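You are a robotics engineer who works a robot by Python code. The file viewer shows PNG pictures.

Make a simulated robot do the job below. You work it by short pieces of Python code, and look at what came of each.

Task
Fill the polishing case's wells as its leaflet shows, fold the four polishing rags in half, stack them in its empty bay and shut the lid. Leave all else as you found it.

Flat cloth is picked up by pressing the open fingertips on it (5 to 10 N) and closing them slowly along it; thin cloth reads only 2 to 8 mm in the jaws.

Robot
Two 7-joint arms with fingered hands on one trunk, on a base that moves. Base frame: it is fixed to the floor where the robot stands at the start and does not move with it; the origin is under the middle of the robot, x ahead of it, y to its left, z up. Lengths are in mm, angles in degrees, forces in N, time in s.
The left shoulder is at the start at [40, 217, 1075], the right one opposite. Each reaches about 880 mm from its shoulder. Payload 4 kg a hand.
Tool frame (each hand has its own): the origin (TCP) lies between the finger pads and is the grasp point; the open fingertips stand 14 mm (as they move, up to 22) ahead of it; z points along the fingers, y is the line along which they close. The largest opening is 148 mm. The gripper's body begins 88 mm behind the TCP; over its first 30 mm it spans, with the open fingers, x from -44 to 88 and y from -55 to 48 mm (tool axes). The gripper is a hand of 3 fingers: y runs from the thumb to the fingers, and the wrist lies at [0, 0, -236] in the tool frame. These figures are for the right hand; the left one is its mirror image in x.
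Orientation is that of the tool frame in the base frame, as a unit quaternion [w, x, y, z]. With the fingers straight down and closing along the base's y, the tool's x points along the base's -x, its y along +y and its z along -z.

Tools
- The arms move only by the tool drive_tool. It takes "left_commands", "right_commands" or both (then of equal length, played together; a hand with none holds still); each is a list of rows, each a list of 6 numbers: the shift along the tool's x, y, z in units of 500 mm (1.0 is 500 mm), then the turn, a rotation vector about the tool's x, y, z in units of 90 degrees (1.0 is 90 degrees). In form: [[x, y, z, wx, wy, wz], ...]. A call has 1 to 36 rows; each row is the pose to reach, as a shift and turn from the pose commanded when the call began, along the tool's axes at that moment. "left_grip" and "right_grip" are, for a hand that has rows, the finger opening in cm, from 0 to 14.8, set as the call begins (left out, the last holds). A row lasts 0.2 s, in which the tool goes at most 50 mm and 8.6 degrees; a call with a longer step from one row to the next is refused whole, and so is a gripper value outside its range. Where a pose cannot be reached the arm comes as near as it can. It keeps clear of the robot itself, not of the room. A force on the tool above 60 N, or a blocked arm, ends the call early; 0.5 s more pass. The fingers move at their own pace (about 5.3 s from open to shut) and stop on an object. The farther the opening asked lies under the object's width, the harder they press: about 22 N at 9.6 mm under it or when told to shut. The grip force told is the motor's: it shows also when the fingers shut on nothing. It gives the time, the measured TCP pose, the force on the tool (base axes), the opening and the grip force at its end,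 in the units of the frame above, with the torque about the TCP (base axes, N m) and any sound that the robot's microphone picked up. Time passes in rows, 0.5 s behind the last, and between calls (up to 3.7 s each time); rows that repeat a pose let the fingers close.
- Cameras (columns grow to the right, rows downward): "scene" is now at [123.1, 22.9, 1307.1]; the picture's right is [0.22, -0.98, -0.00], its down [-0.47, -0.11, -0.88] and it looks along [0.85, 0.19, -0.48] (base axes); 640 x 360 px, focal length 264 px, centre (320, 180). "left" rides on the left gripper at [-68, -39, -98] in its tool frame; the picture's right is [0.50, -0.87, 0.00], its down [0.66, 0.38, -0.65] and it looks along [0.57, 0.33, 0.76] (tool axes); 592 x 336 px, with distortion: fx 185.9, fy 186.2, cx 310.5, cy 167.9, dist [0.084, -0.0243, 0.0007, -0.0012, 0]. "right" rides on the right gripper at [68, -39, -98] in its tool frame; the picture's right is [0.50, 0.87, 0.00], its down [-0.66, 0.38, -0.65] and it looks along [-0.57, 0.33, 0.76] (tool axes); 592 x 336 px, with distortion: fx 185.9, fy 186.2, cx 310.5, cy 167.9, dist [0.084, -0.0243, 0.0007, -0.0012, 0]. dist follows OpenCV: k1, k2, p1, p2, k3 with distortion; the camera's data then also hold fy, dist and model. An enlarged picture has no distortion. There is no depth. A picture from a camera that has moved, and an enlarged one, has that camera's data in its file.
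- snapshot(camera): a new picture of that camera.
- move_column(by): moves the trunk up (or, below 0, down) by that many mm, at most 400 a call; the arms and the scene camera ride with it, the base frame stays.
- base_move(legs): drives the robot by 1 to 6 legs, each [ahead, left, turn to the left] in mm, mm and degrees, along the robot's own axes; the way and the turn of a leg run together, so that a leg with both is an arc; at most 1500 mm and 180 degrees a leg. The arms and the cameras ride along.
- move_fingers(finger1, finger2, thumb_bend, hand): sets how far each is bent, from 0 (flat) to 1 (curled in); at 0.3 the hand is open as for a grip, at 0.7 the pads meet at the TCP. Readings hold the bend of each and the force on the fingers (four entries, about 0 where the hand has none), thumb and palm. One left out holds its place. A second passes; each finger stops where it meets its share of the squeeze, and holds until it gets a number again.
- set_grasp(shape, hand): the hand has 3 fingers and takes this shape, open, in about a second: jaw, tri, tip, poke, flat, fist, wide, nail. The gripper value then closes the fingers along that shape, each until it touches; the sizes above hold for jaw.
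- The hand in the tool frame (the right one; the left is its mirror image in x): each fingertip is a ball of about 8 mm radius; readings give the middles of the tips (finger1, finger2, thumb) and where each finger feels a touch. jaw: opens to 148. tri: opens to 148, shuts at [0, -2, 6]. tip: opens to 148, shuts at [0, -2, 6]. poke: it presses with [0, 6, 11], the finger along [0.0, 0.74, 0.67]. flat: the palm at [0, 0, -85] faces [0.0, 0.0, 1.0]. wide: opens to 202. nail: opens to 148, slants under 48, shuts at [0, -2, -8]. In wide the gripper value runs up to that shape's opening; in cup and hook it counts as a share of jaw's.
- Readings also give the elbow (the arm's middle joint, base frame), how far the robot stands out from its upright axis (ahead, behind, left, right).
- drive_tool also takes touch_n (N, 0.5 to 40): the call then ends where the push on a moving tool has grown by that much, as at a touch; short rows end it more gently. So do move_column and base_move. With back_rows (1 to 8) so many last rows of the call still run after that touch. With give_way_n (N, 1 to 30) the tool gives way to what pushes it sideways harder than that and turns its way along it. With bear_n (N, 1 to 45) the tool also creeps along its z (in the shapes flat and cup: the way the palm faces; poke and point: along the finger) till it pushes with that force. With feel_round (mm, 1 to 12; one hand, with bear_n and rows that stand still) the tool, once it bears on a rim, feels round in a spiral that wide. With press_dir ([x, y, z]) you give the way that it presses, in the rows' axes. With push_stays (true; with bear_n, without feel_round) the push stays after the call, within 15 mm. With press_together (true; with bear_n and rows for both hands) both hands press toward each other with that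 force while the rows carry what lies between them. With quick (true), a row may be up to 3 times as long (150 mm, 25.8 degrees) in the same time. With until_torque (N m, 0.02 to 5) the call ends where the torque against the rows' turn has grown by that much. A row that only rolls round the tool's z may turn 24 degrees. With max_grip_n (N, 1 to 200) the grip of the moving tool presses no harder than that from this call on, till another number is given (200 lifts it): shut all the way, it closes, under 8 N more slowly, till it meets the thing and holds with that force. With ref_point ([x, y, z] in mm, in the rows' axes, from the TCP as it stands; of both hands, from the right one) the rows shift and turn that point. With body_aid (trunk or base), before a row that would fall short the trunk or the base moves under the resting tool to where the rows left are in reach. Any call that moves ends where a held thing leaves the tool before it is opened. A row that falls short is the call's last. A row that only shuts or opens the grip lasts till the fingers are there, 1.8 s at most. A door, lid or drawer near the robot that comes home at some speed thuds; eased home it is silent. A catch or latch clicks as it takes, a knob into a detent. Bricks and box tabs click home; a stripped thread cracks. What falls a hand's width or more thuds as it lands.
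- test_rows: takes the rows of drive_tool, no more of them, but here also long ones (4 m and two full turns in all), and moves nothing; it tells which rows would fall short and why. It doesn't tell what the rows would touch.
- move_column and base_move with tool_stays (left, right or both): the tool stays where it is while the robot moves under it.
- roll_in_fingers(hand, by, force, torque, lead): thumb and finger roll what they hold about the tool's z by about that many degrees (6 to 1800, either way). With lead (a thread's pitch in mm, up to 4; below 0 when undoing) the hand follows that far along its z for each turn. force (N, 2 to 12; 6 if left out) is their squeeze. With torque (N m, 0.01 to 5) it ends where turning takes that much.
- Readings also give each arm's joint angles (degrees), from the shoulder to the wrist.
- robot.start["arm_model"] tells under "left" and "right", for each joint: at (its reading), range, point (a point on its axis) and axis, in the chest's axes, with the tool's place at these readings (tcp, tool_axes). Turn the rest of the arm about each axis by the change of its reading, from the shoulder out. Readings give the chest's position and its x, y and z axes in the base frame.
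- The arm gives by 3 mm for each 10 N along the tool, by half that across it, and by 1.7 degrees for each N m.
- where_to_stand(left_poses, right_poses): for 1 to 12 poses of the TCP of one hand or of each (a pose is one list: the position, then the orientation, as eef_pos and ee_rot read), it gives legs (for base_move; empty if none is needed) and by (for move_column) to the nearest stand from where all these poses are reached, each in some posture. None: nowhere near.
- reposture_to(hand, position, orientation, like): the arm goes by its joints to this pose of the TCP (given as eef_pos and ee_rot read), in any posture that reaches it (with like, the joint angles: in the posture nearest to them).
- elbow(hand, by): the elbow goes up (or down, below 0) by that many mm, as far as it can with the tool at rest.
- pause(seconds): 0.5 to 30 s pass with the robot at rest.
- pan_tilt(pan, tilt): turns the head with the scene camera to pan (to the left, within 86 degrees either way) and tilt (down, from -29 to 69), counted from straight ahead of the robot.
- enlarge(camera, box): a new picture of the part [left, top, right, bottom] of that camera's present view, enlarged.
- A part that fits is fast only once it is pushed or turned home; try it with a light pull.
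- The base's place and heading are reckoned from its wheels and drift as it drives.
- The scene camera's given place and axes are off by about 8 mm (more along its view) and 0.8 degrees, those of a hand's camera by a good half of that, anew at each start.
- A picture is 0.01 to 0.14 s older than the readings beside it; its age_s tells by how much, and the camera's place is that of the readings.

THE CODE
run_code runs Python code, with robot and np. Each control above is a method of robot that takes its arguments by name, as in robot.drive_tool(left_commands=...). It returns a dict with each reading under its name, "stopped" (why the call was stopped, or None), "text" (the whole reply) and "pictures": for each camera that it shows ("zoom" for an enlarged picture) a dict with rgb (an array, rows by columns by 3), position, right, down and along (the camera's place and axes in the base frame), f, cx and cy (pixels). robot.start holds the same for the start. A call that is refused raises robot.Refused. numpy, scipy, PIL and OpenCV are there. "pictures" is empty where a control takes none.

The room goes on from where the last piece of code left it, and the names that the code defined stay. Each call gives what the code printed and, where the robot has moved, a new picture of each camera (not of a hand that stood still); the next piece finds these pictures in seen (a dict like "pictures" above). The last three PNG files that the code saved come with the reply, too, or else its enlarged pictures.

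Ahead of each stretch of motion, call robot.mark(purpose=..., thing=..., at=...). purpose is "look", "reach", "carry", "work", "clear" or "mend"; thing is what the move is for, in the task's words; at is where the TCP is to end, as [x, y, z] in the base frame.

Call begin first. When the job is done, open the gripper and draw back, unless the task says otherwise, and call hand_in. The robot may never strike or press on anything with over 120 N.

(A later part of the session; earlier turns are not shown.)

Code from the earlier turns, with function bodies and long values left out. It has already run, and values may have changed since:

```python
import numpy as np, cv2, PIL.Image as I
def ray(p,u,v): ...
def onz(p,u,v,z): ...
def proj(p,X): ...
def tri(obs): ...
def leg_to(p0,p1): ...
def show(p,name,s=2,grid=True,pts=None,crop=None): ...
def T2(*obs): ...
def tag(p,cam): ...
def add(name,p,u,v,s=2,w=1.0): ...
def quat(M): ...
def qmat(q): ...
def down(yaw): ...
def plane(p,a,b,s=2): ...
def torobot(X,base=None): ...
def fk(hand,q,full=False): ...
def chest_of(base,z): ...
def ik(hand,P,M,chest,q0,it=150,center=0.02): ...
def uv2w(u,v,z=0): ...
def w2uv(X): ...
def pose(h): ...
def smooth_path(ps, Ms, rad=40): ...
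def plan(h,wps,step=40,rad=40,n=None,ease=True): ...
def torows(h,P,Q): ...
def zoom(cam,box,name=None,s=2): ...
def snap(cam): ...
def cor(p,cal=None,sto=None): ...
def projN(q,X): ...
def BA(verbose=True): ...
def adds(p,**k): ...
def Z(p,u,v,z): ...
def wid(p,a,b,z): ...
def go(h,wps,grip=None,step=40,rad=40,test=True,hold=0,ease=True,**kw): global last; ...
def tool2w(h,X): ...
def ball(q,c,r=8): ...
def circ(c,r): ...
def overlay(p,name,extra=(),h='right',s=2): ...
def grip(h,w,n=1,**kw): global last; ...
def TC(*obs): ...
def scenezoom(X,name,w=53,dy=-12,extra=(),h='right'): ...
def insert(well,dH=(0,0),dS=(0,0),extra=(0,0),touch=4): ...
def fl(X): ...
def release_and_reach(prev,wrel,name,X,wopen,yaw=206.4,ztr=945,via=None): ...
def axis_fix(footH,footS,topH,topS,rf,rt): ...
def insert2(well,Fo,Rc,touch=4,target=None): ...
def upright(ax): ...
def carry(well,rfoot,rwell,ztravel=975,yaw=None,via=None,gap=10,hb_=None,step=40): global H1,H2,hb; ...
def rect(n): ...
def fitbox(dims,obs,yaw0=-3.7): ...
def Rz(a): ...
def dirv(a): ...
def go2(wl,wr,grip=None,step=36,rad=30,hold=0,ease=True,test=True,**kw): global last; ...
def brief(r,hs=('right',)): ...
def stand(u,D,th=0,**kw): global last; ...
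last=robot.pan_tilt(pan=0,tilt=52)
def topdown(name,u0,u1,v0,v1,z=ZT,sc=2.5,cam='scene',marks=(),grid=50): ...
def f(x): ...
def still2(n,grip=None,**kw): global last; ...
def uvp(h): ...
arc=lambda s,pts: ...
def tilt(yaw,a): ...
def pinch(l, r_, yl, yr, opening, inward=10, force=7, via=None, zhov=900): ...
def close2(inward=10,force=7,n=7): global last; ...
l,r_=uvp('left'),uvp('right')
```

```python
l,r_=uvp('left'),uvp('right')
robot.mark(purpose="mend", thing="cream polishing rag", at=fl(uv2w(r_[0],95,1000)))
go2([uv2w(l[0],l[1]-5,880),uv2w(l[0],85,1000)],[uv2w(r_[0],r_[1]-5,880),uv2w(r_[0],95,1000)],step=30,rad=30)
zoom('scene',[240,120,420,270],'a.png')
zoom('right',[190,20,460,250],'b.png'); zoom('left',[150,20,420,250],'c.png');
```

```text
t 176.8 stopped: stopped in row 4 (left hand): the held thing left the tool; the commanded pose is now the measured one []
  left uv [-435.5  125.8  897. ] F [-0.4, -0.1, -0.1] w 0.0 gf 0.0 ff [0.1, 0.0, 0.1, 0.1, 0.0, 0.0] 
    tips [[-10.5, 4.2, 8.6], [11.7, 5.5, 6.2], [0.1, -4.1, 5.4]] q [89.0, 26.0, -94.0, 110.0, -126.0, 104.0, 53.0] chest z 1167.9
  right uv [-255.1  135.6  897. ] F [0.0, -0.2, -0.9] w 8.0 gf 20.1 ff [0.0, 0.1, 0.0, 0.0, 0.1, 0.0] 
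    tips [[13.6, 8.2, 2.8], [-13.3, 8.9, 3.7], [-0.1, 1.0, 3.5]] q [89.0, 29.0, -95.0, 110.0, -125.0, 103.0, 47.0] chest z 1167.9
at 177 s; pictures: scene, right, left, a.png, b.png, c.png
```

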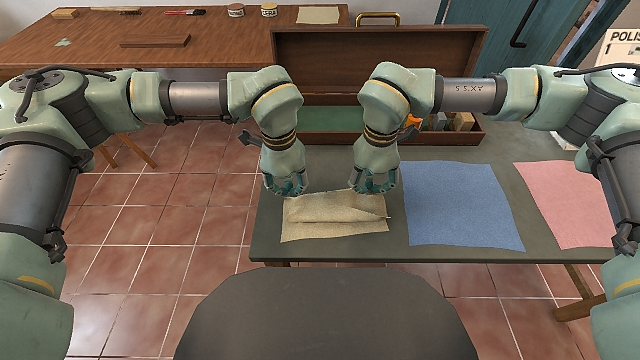

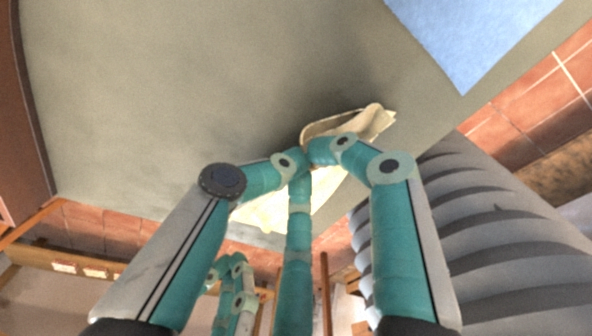

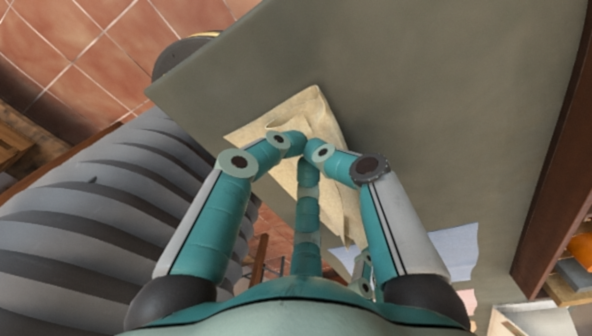

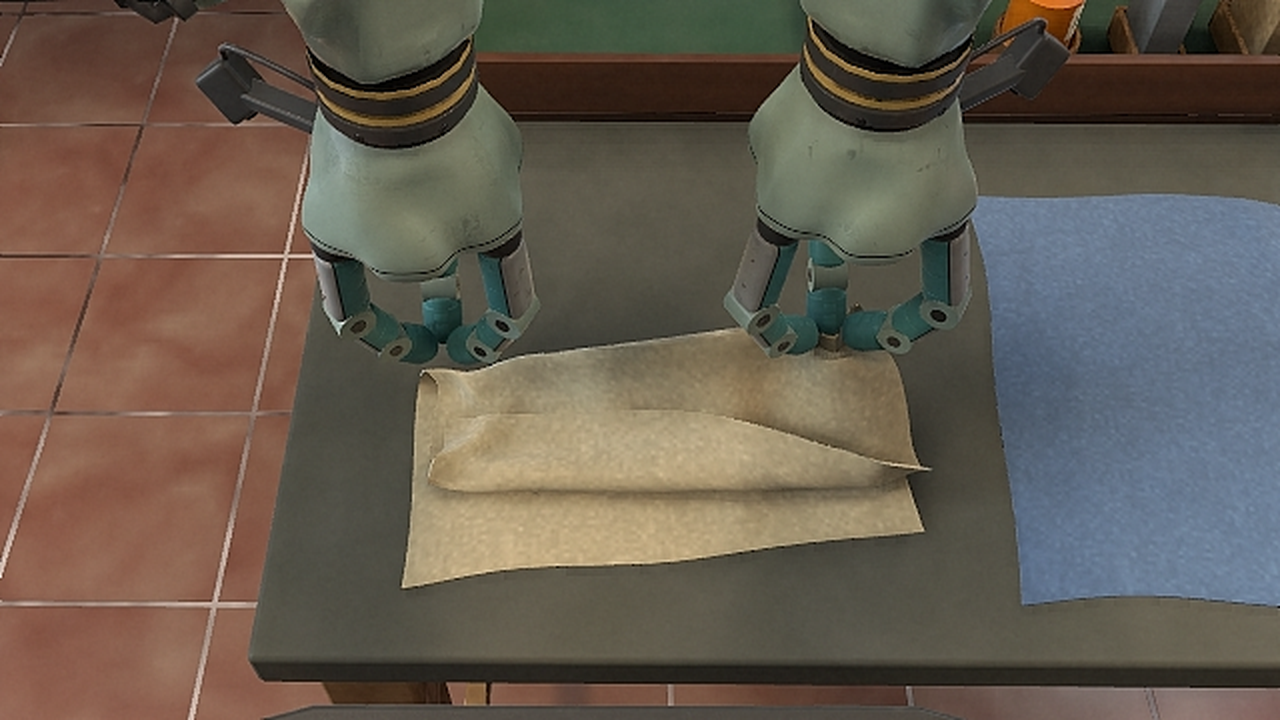

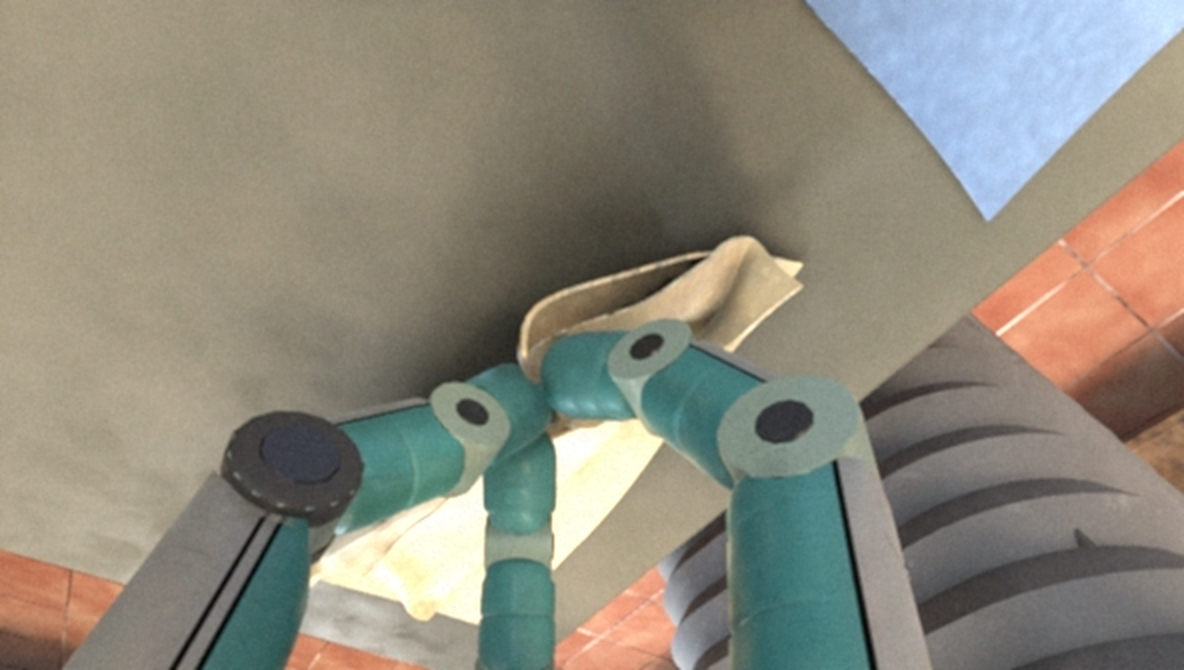

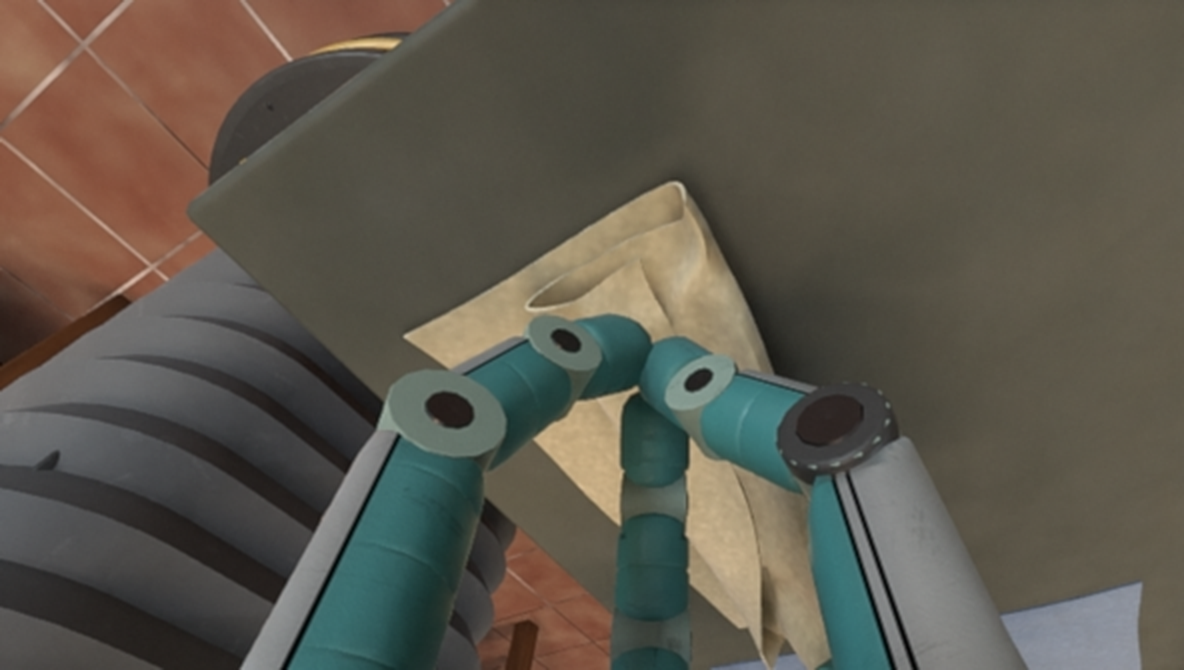

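```python
KL=zoom('left',[240,70,380,190],'b.png'); KS=zoom('scene',[270,180,370,250],'a.png')
```

```text
at 177 s; pictures: b.png, a.png
```

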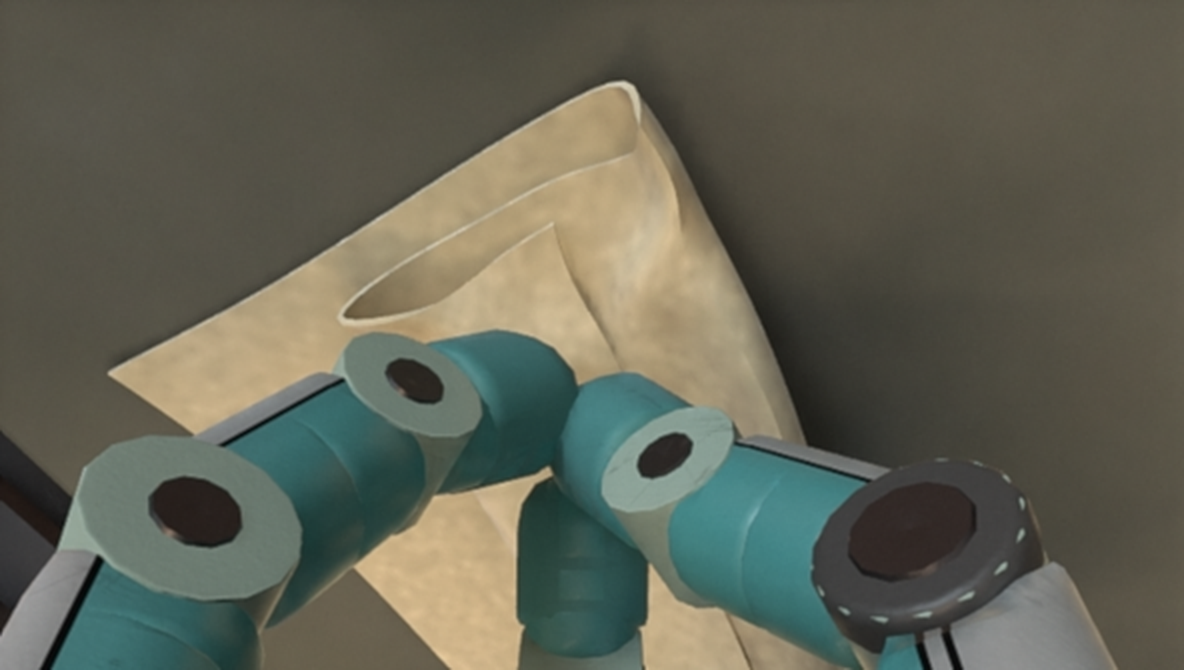

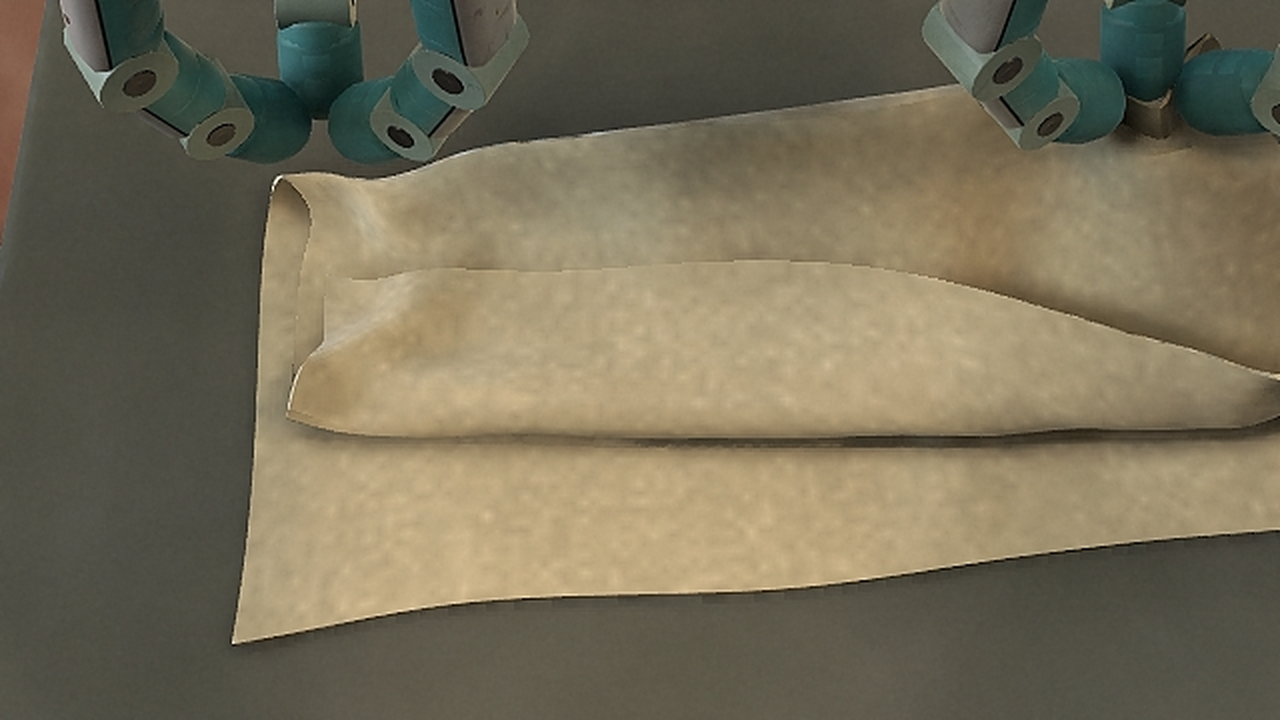

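```python
for n,a,b in [('flap',(553,223),(326,279)),('bend',(340,320),(287,417)),('crease',(625,83),(277,180)),('FL',(108,373),(232,644))]:
    X,e=TC((KL,*a),(KS,*b)); print(n,w2uv(X),e)
for z in (825,835,845): print(z,[w2uv(Z(KS,u,v,z))[:2] for u,v in [(440,267),(600,269),(780,261),(500,143),(700,118)]])
robot.mark(purpose="mend", thing="cream polishing rag", at=fl(uv2w(-425,30,845)))
last=robot.set_grasp(shape='poke',hand='left'); brief(last,('left',))
```

```text
flap [-441.2  121.5  823.9] [0.7, 0.7]
bend [-445.7   80.7  830.7] [0.9, 0.9]
crease [-456.1  144.6  829.7] [1.2, 1.2]
FL [-454.1   29.5  822. ] [0.8, 0.8]
825 [array([-414.7,  123.9]), array([-376.5,  123.5]), array([-333.7,  125.9]), array([-401.9,  159.7]), array([-352.7,  167.4])]
835 [array([-413.6,  117.6]), array([-376.2,  117.3]), array([-334.1,  119.7]), array([-401.1,  152.8]), array([-352.8,  160.4])]
845 [array([-412.5,  111.4]), array([-375.8,  111.1]), array([-334.5,  113.4]), array([-400.3,  146. ]), array([-352.8,  153.4])]
t 178.7 stopped: None []
  left uv [-435.1  125.5  897.1] F [-0.3, 0.2, -0.5] w 0.0 gf 0.1 ff [0.0, 0.0, 0.0, 0.1, 0.0, 0.1] 
    tips [[-15.4, 8.4, -30.6], [15.0, 9.3, -30.3], [0.3, 3.1, 4.5]] q [89.0, 26.0, -94.0, 110.0, -126.0, 104.0, 53.0] chest z 1167.9
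at 179 s; pictures: scene
```

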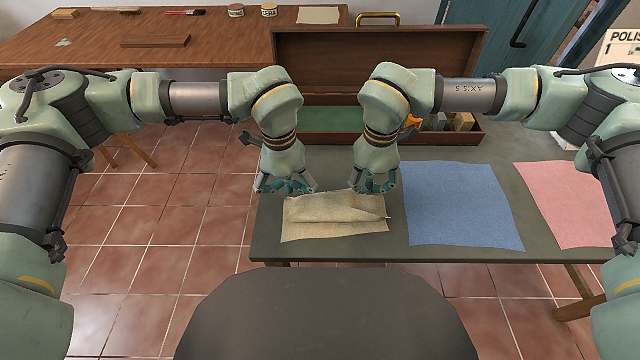

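```python
go('left',[uv2w(-418,140,870),uv2w(-418,139,839),uv2w(-418,65,839),uv2w(-418,35,846)],step=14,rad=4)
KS=zoom('scene',[265,180,405,259],'a.png'); zoom('left',[190,50,420,230],'c.png');
```

```text
t 182.1 stopped: None []
  left uv [-418.1   35.4  845.8] F [-0.5, 0.3, -0.2] w 0.0 gf 0.1 ff [0.1, 0.0, 0.0, 0.1, 0.0, 0.0] 
    tips [[-17.0, 9.6, -31.8], [15.6, 9.2, -32.9], [-0.2, 0.1, 5.6]] q [81.0, 24.0, -97.0, 126.0, -136.0, 104.0, 71.0] chest z 1167.9
at 182 s; pictures: scene, left, a.png, c.png
```

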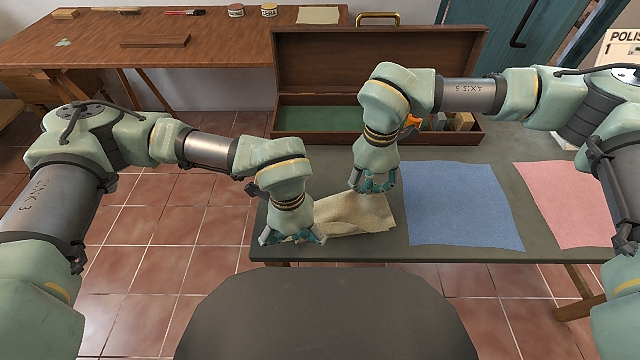

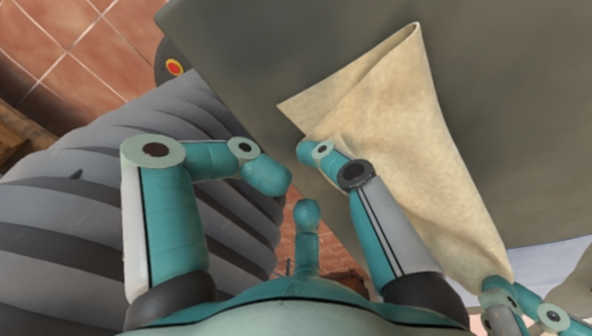

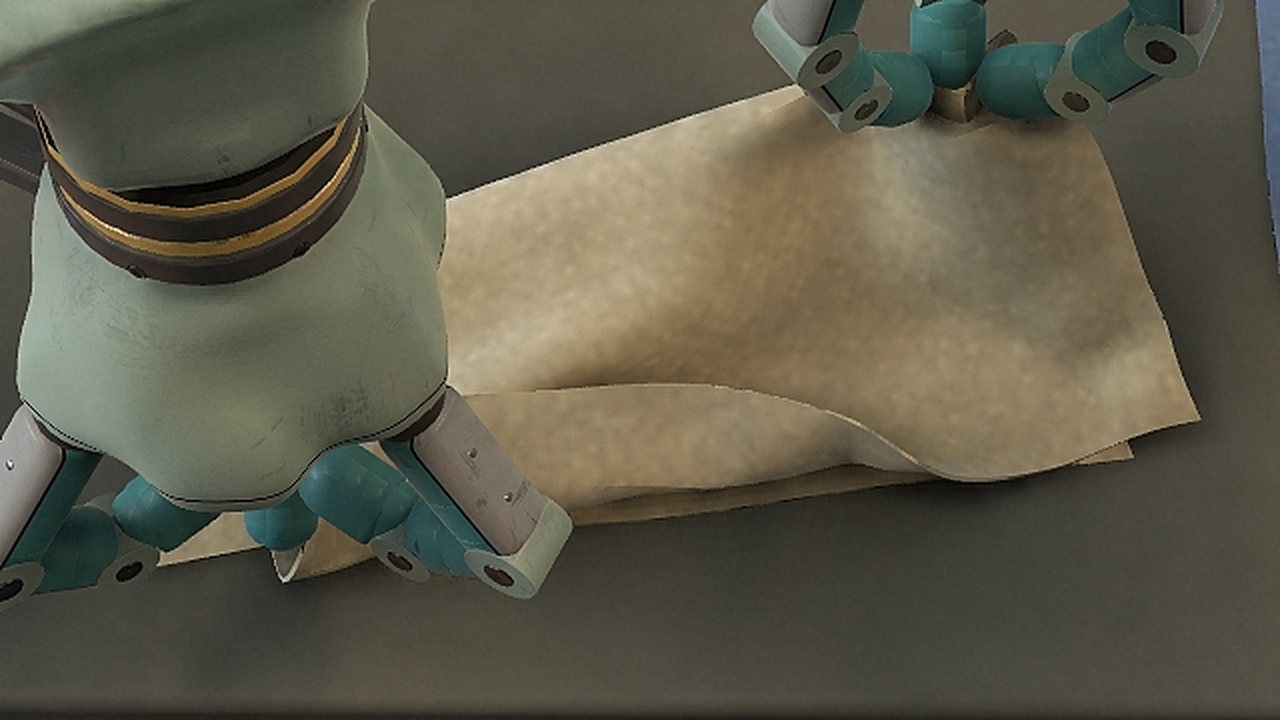

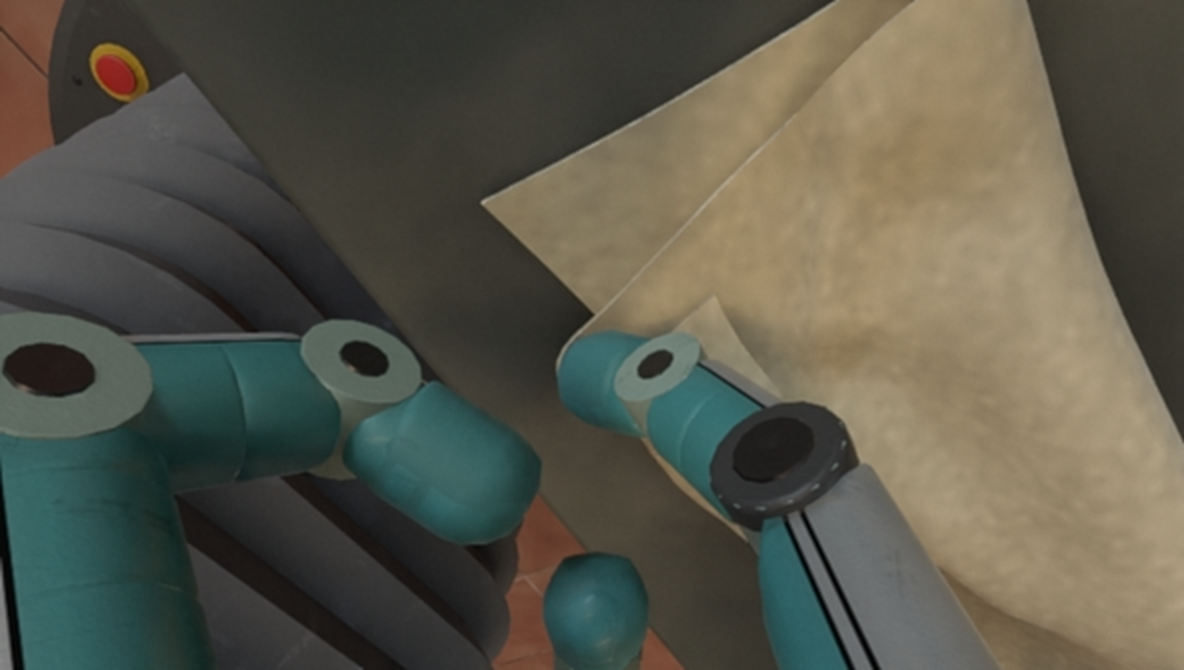

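```python
robot.mark(purpose="mend", thing="cream polishing rag", at=fl(uv2w(-425,105,836)))
go('left',[uv2w(-418,32,880),(uv2w(-430,125,925),tilt(300,0))],step=28,rad=20)
last=robot.set_grasp(shape='jaw',hand='left'); brief(last,('left',))
T=topdown('a.png',-540,-160,-20,250,sc=3); KL=zoom('left',[170,30,420,230],'c.png'); KS=zoom('scene',[265,180,405,259],'b.png')
```

```text
t 184.0 stopped: None []
  left uv [-430.7  125.2  924.7] F [-0.3, -0.5, -0.2] w 0.0 gf 0.0 ff [0.0, 0.0, 0.1, 0.1, 0.1, 0.0] 
    tips [[-17.0, 9.6, -31.8], [15.6, 9.2, -32.9], [-0.2, 0.1, 5.6]] q [88.0, 26.0, -89.0, 110.0, -128.0, 111.0, 78.0] chest z 1167.8
t 184.9 stopped: None []
  left uv [-430.7  125.1  924.6] F [-0.2, -0.7, -0.3] w 145.9 gf 0.1 ff [0.0, 0.0, 0.0, 0.0, 0.0, 0.0] 
    tips [[-68.4, 39.7, 7.4], [69.5, 39.6, 5.9], [-0.3, -79.1, 6.6]] q [88.0, 26.0, -89.0, 110.0, -128.0, 111.0, 78.0] chest z 1167.9
at 185 s; pictures: scene, left, a.png, c.png, b.png
```

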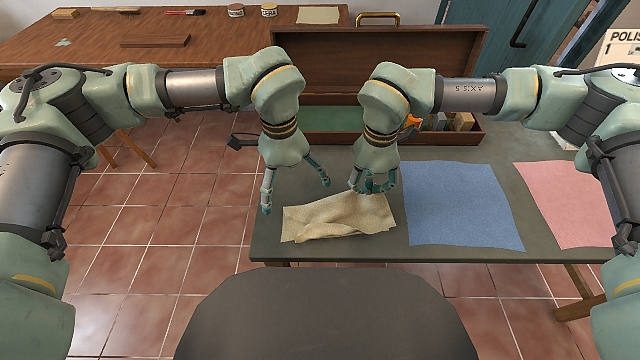

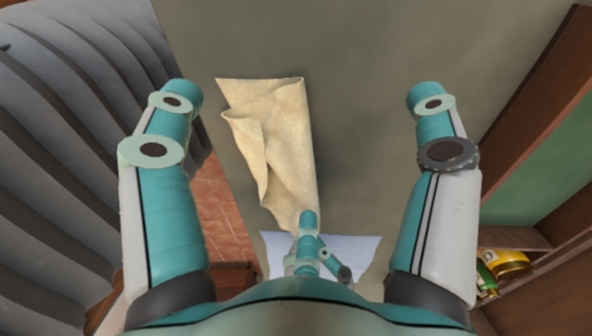

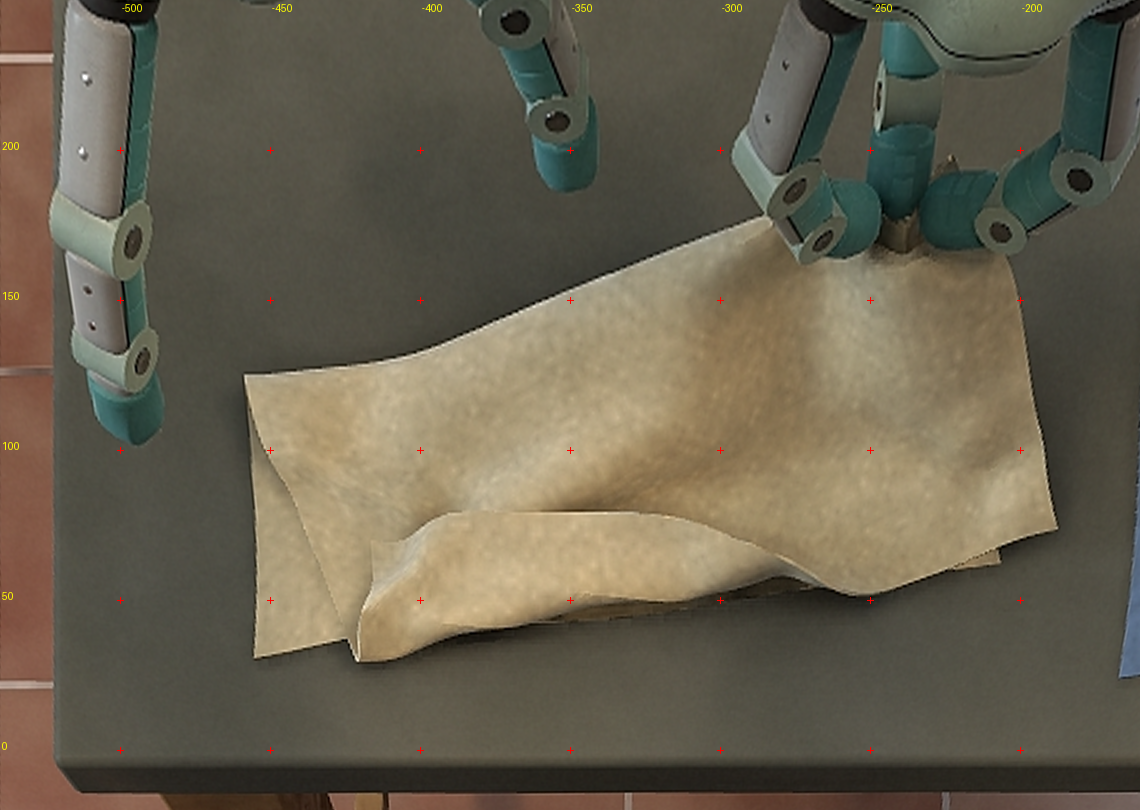

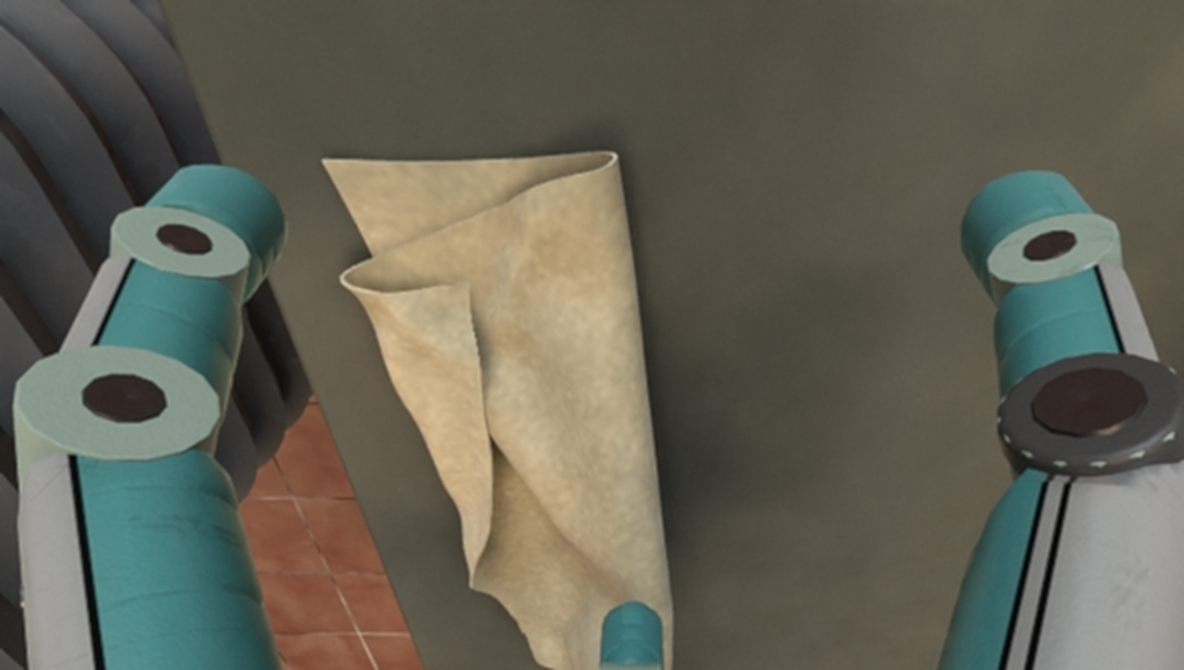

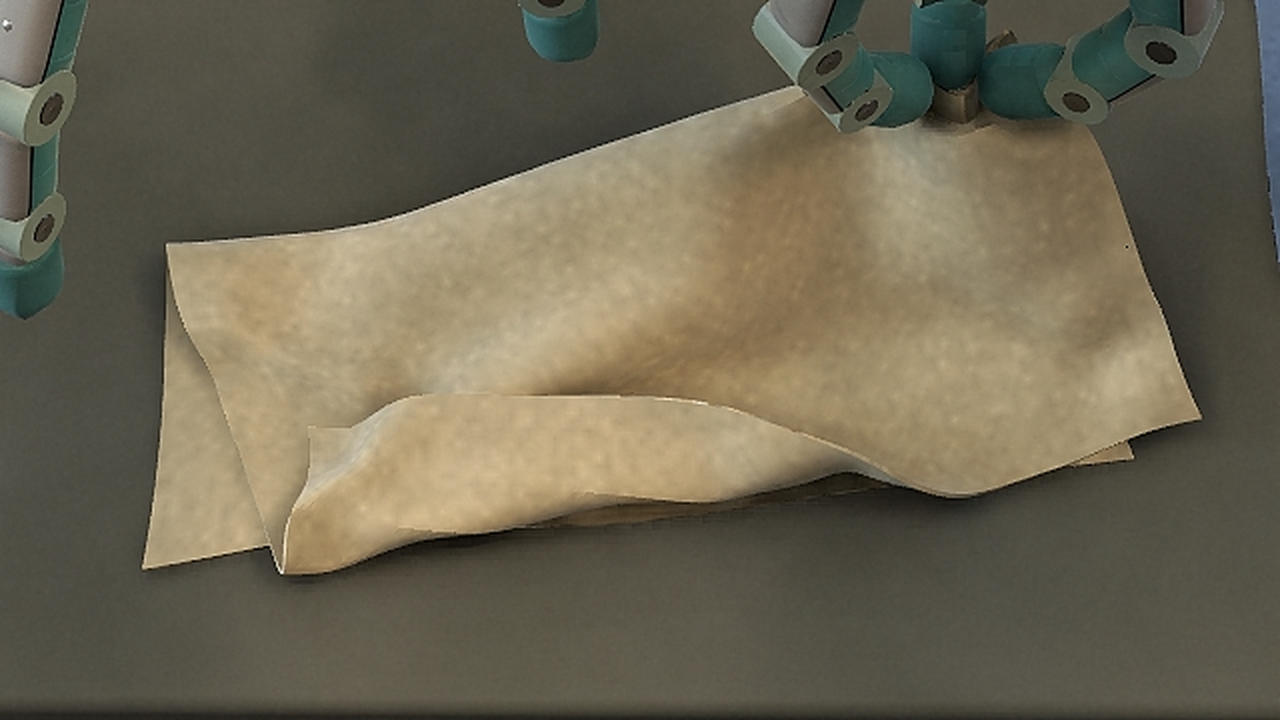

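```python
go('left',[(uv2w(-422,105,895),tilt(280,0)),(uv2w(-414,97,870),tilt(275,0))],grip=42,step=6,rad=20,hold=2)
go('left',[uv2w(-414,97,842)],step=15)
last=robot.drive_tool(left_commands=[[0]*6]*6,bear_n=7); brief(last,('left',))
zoom('left',[190,50,420,230],'b.png')
last=robot.drive_tool(left_commands=[[0]*6]*10,left_grip=0,bear_n=7,max_grip_n=20); brief(last,('left',))
zoom('left',[190,50,420,230],'c.png'); KS=zoom('scene',[265,180,405,259],'a.png')
```

```text
t 187.9 stopped: None []
  left uv [-413.6   97.1  869.7] F [-0.4, -0.1, 0.7] w 41.4 gf 0.1 ff [0.0, 0.0, 0.1, 0.0, 0.1, 0.0] 
    tips [[-25.1, 13.8, 5.9], [25.2, 14.4, 5.3], [-0.3, -28.6, 6.0]] q [84.0, 24.0, -95.0, 114.0, -130.0, 104.0, 63.0] chest z 1167.9
t 189.2 stopped: None []
  left uv [-414.    97.2  842.7] F [-0.2, -0.2, 0.5] w 41.4 gf 0.0 ff [0.1, 0.0, 0.1, 0.1, 0.1, 0.0] 
    tips [[-25.1, 13.8, 5.9], [25.2, 14.4, 5.3], [-0.3, -28.6, 6.0]] q [82.0, 24.0, -96.0, 113.0, -133.0, 101.0, 63.0] chest z 1167.9
t 191.0 stopped: None []
  left uv [-413.1   97.3  836. ] F [-1.0, -0.1, 5.9] w 43.4 gf 0.0 ff [0.1, 0.0, 0.0, 0.0, 0.0, 0.0] 
    tips [[-25.0, 13.2, 5.1], [24.8, 15.9, 6.3], [-0.3, -28.6, 6.0]] q [81.0, 23.0, -97.0, 112.0, -133.0, 101.0, 63.0] chest z 1167.9
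t 195.8 stopped: None []
  left uv [-412.9   97.7  834.5] F [0.5, 0.9, 6.7] w 9.8 gf 20.4 ff [0.0, 0.0, 0.0, 0.0, 0.0, 0.0] 
    tips [[-11.6, 6.8, 3.7], [10.6, 9.7, 3.0], [0.3, -1.9, 4.0]] q [81.0, 23.0, -97.0, 112.0, -133.0, 101.0, 64.0] chest z 1167.9
at 196 s; pictures: scene, left, b.png, c.png, a.png
```

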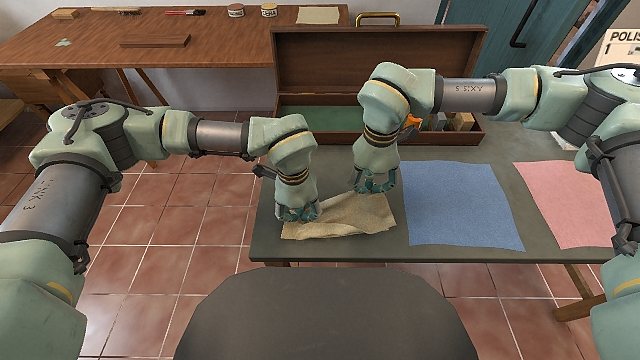

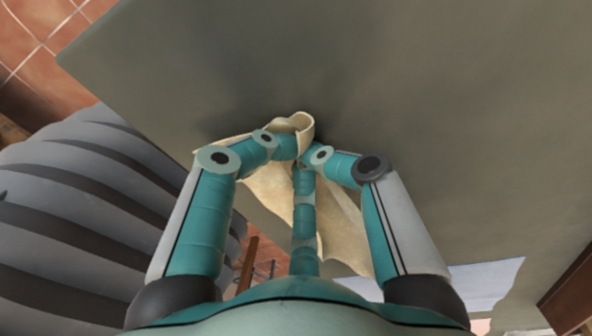

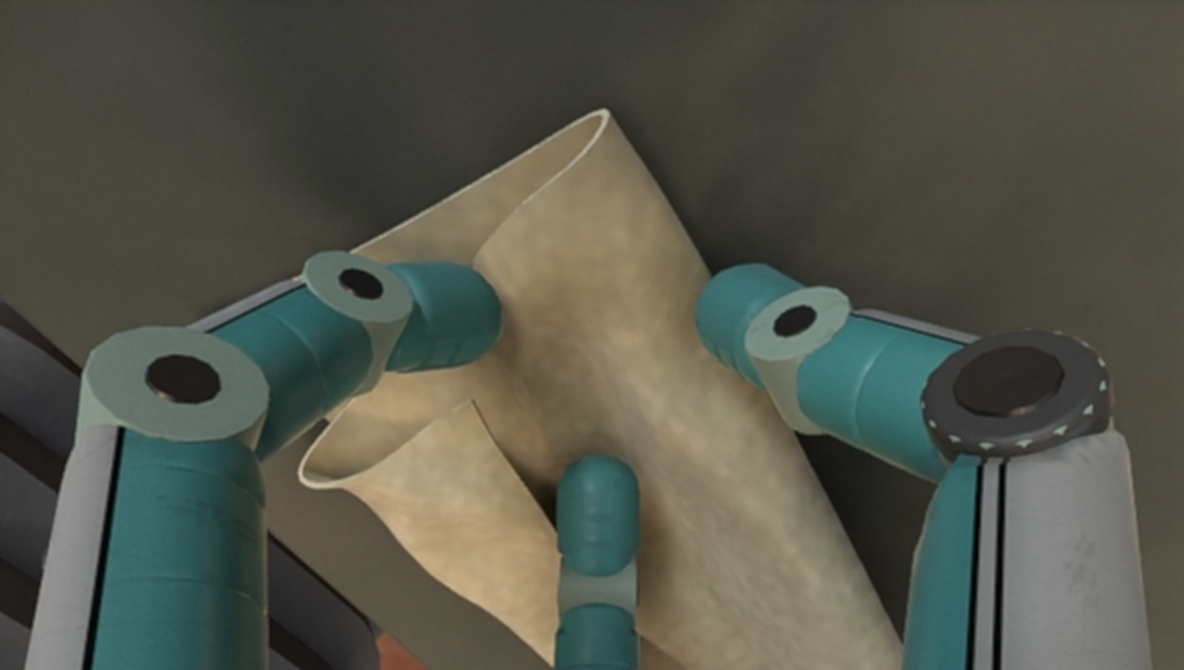

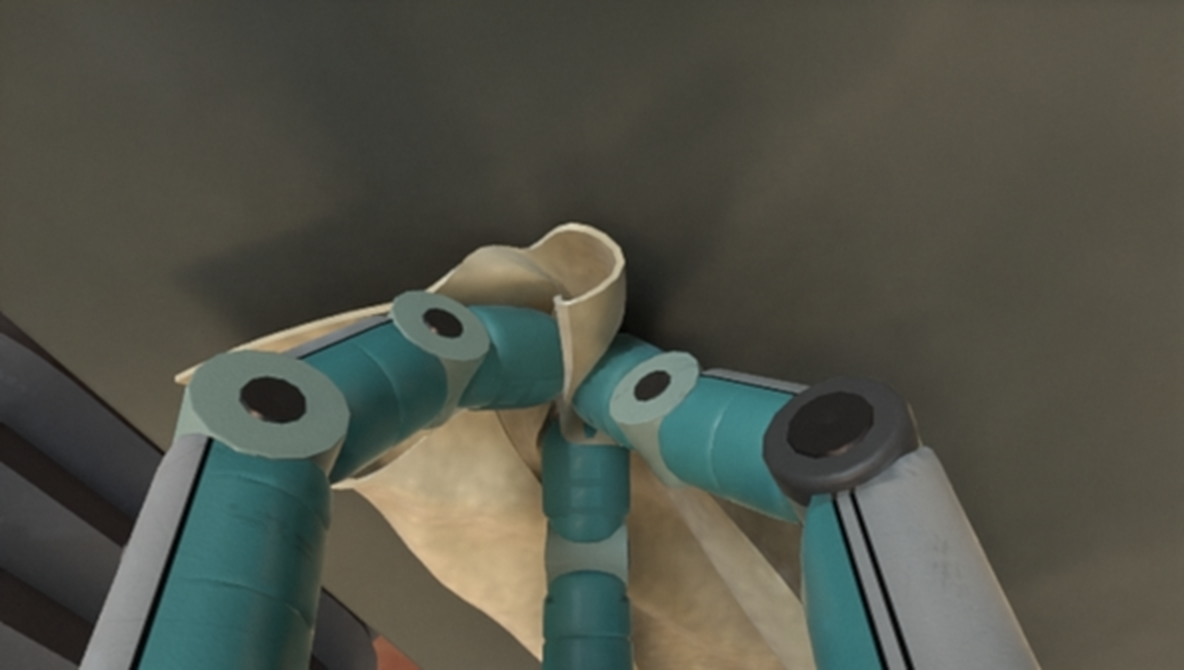

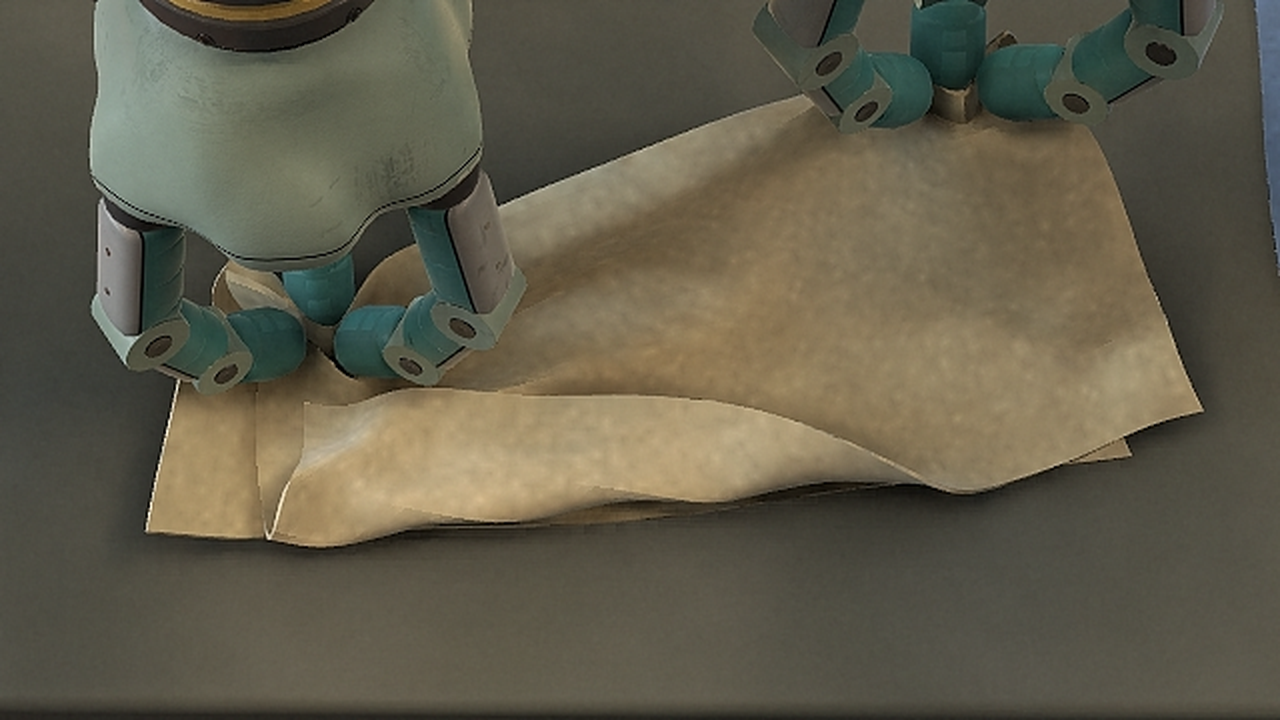

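```python
l,r_=uvp('left'),uvp('right')
go2([uv2w(-418,97,900),(uv2w(-425,95,1010),tilt(270,0))],[uv2w(-254,125,915),(uv2w(-253,95,1010),tilt(270,0))],step=22,rad=30)
zoom('scene',[240,120,420,270],'a.png')
zoom('right',[190,20,460,250],'b.png'); zoom('left',[150,20,420,250],'c.png');
```

```text
t 198.3 stopped: None []
  left uv [-425.3   95.1 1007. ] F [0.3, -0.4, -0.5] w 9.6 gf 20.1 ff [0.0, 0.0, 0.0, 0.1, 0.0, 0.1] 
    tips [[-11.6, 6.8, 3.7], [9.8, 10.0, 3.1], [0.3, -1.9, 4.0]] q [100.0, 26.0, -88.0, 115.0, -116.0, 113.0, 52.0] chest z 1167.8
  right uv [-253.1   95.4 1009.6] F [-0.5, 0.0, -0.5] w 8.0 gf 20.3 ff [0.0, 0.0, 0.0, 0.0, 0.1, 0.0] 
    tips [[13.6, 8.2, 2.8], [-13.3, 8.9, 3.7], [-0.1, 1.0, 3.5]] q [101.0, 31.0, -88.0, 117.0, -116.0, 113.0, 50.0] chest z 1167.8
at 199 s; pictures: scene, right, left, a.png, b.png, c.png
```

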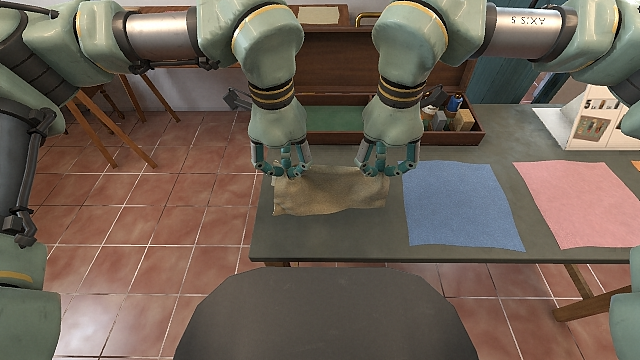

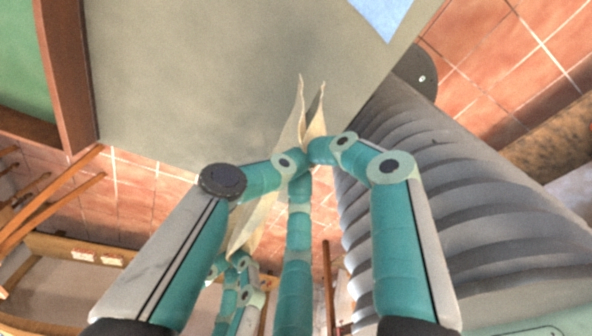

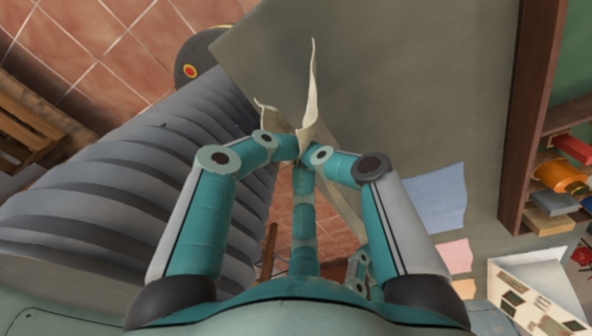

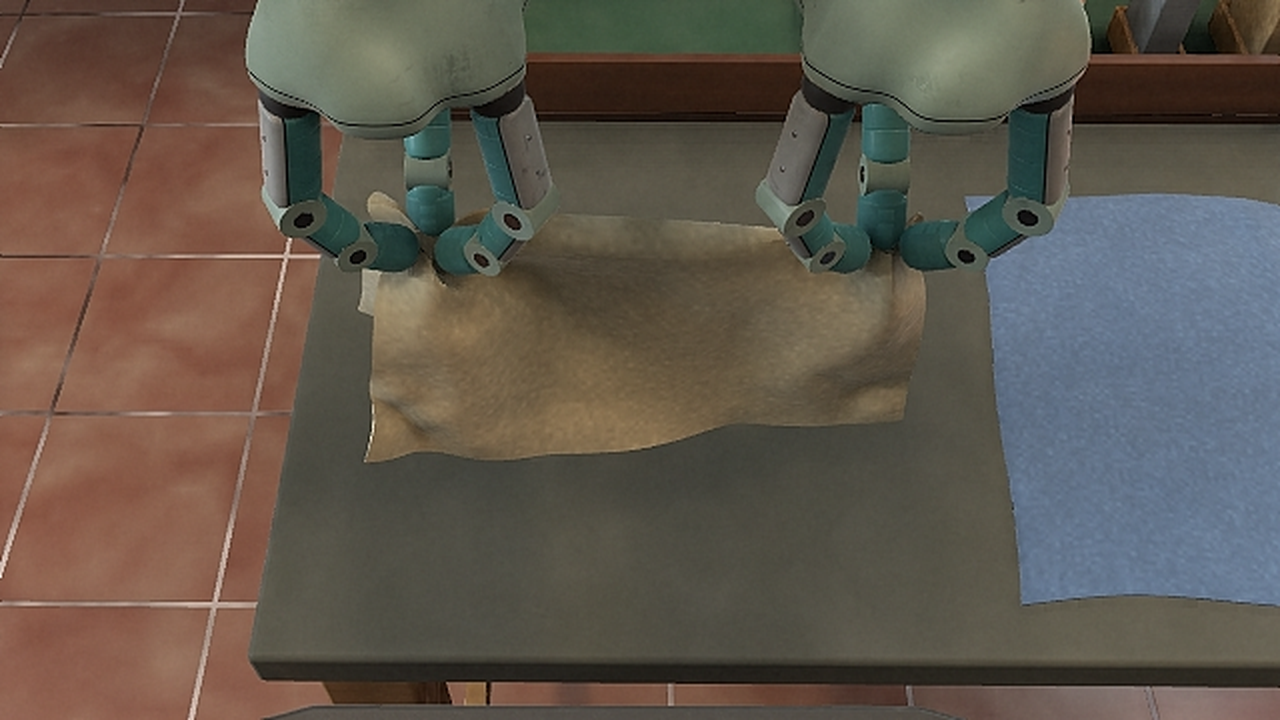

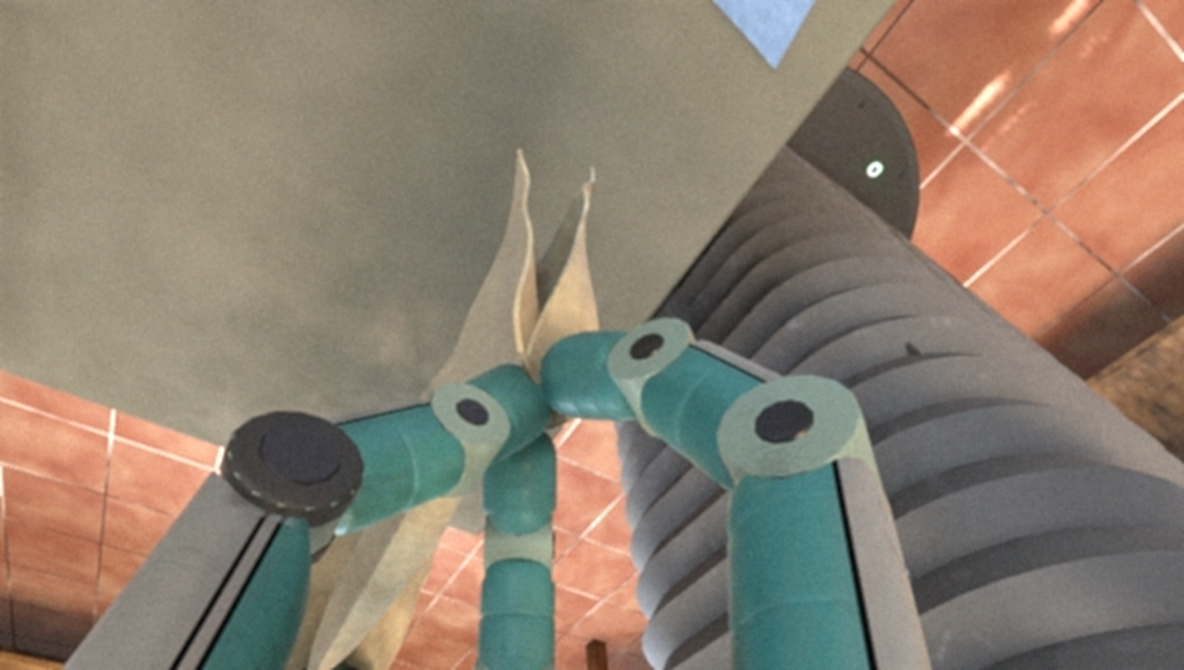

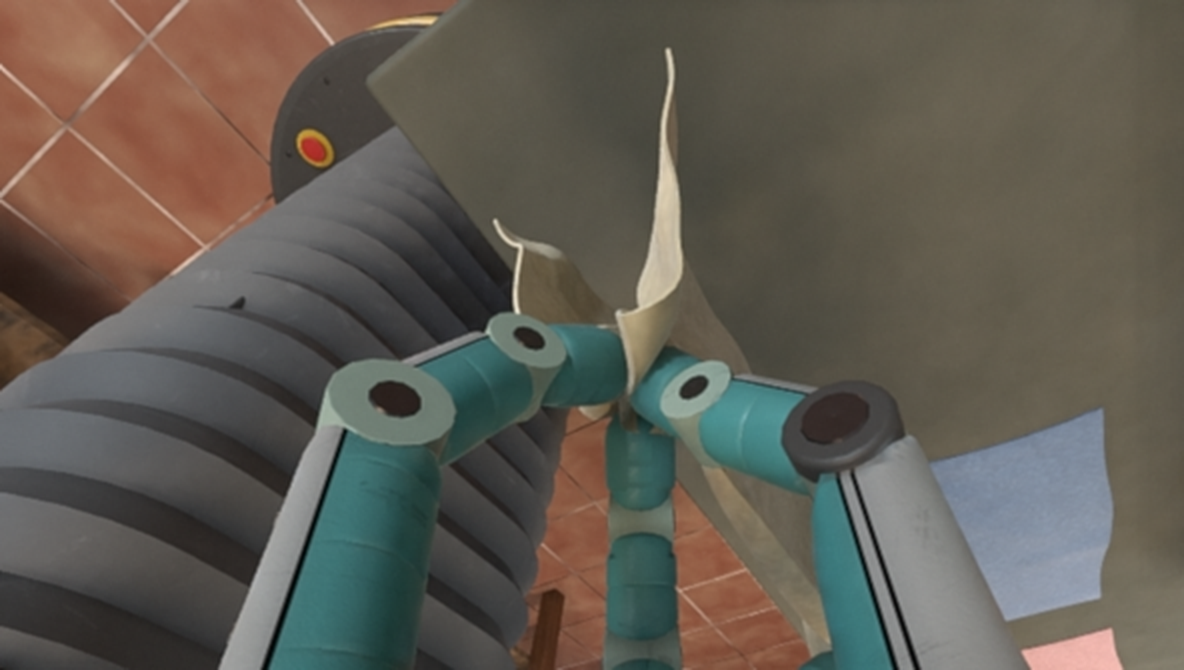

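```python
KS=zoom('scene',[240,120,420,270],'a.png'); KR=zoom('right',[190,20,460,250]); KL=zoom('left',[150,20,420,250])
for n,o in [('Lfront',((KL,495,219),(KS,364,462))),('Lback',((KL,667,47),(KS,359,311))),('Rfront',((KR,592,167),(KS,904,420)))]:
    X,e=TC(*o); print(n,w2uv(X),e)
print([w2uv(Z(KR,519,149,z)) for z in (860,875,890)])
```

```text
Lfront [-460.1   47.2  908.9] [1.1, 1.1]
Lback [-473.3  126.1  908.7] [0.0, 0.0]
Rfront [-226.5   83.1  886.4] [1.2, 1.2]
[array([-242.2,  107.4,  860. ]), array([-238.4,  108.6,  875. ]), array([-234.7,  109.8,  890. ])]
at 199 s; pictures: a.png
```

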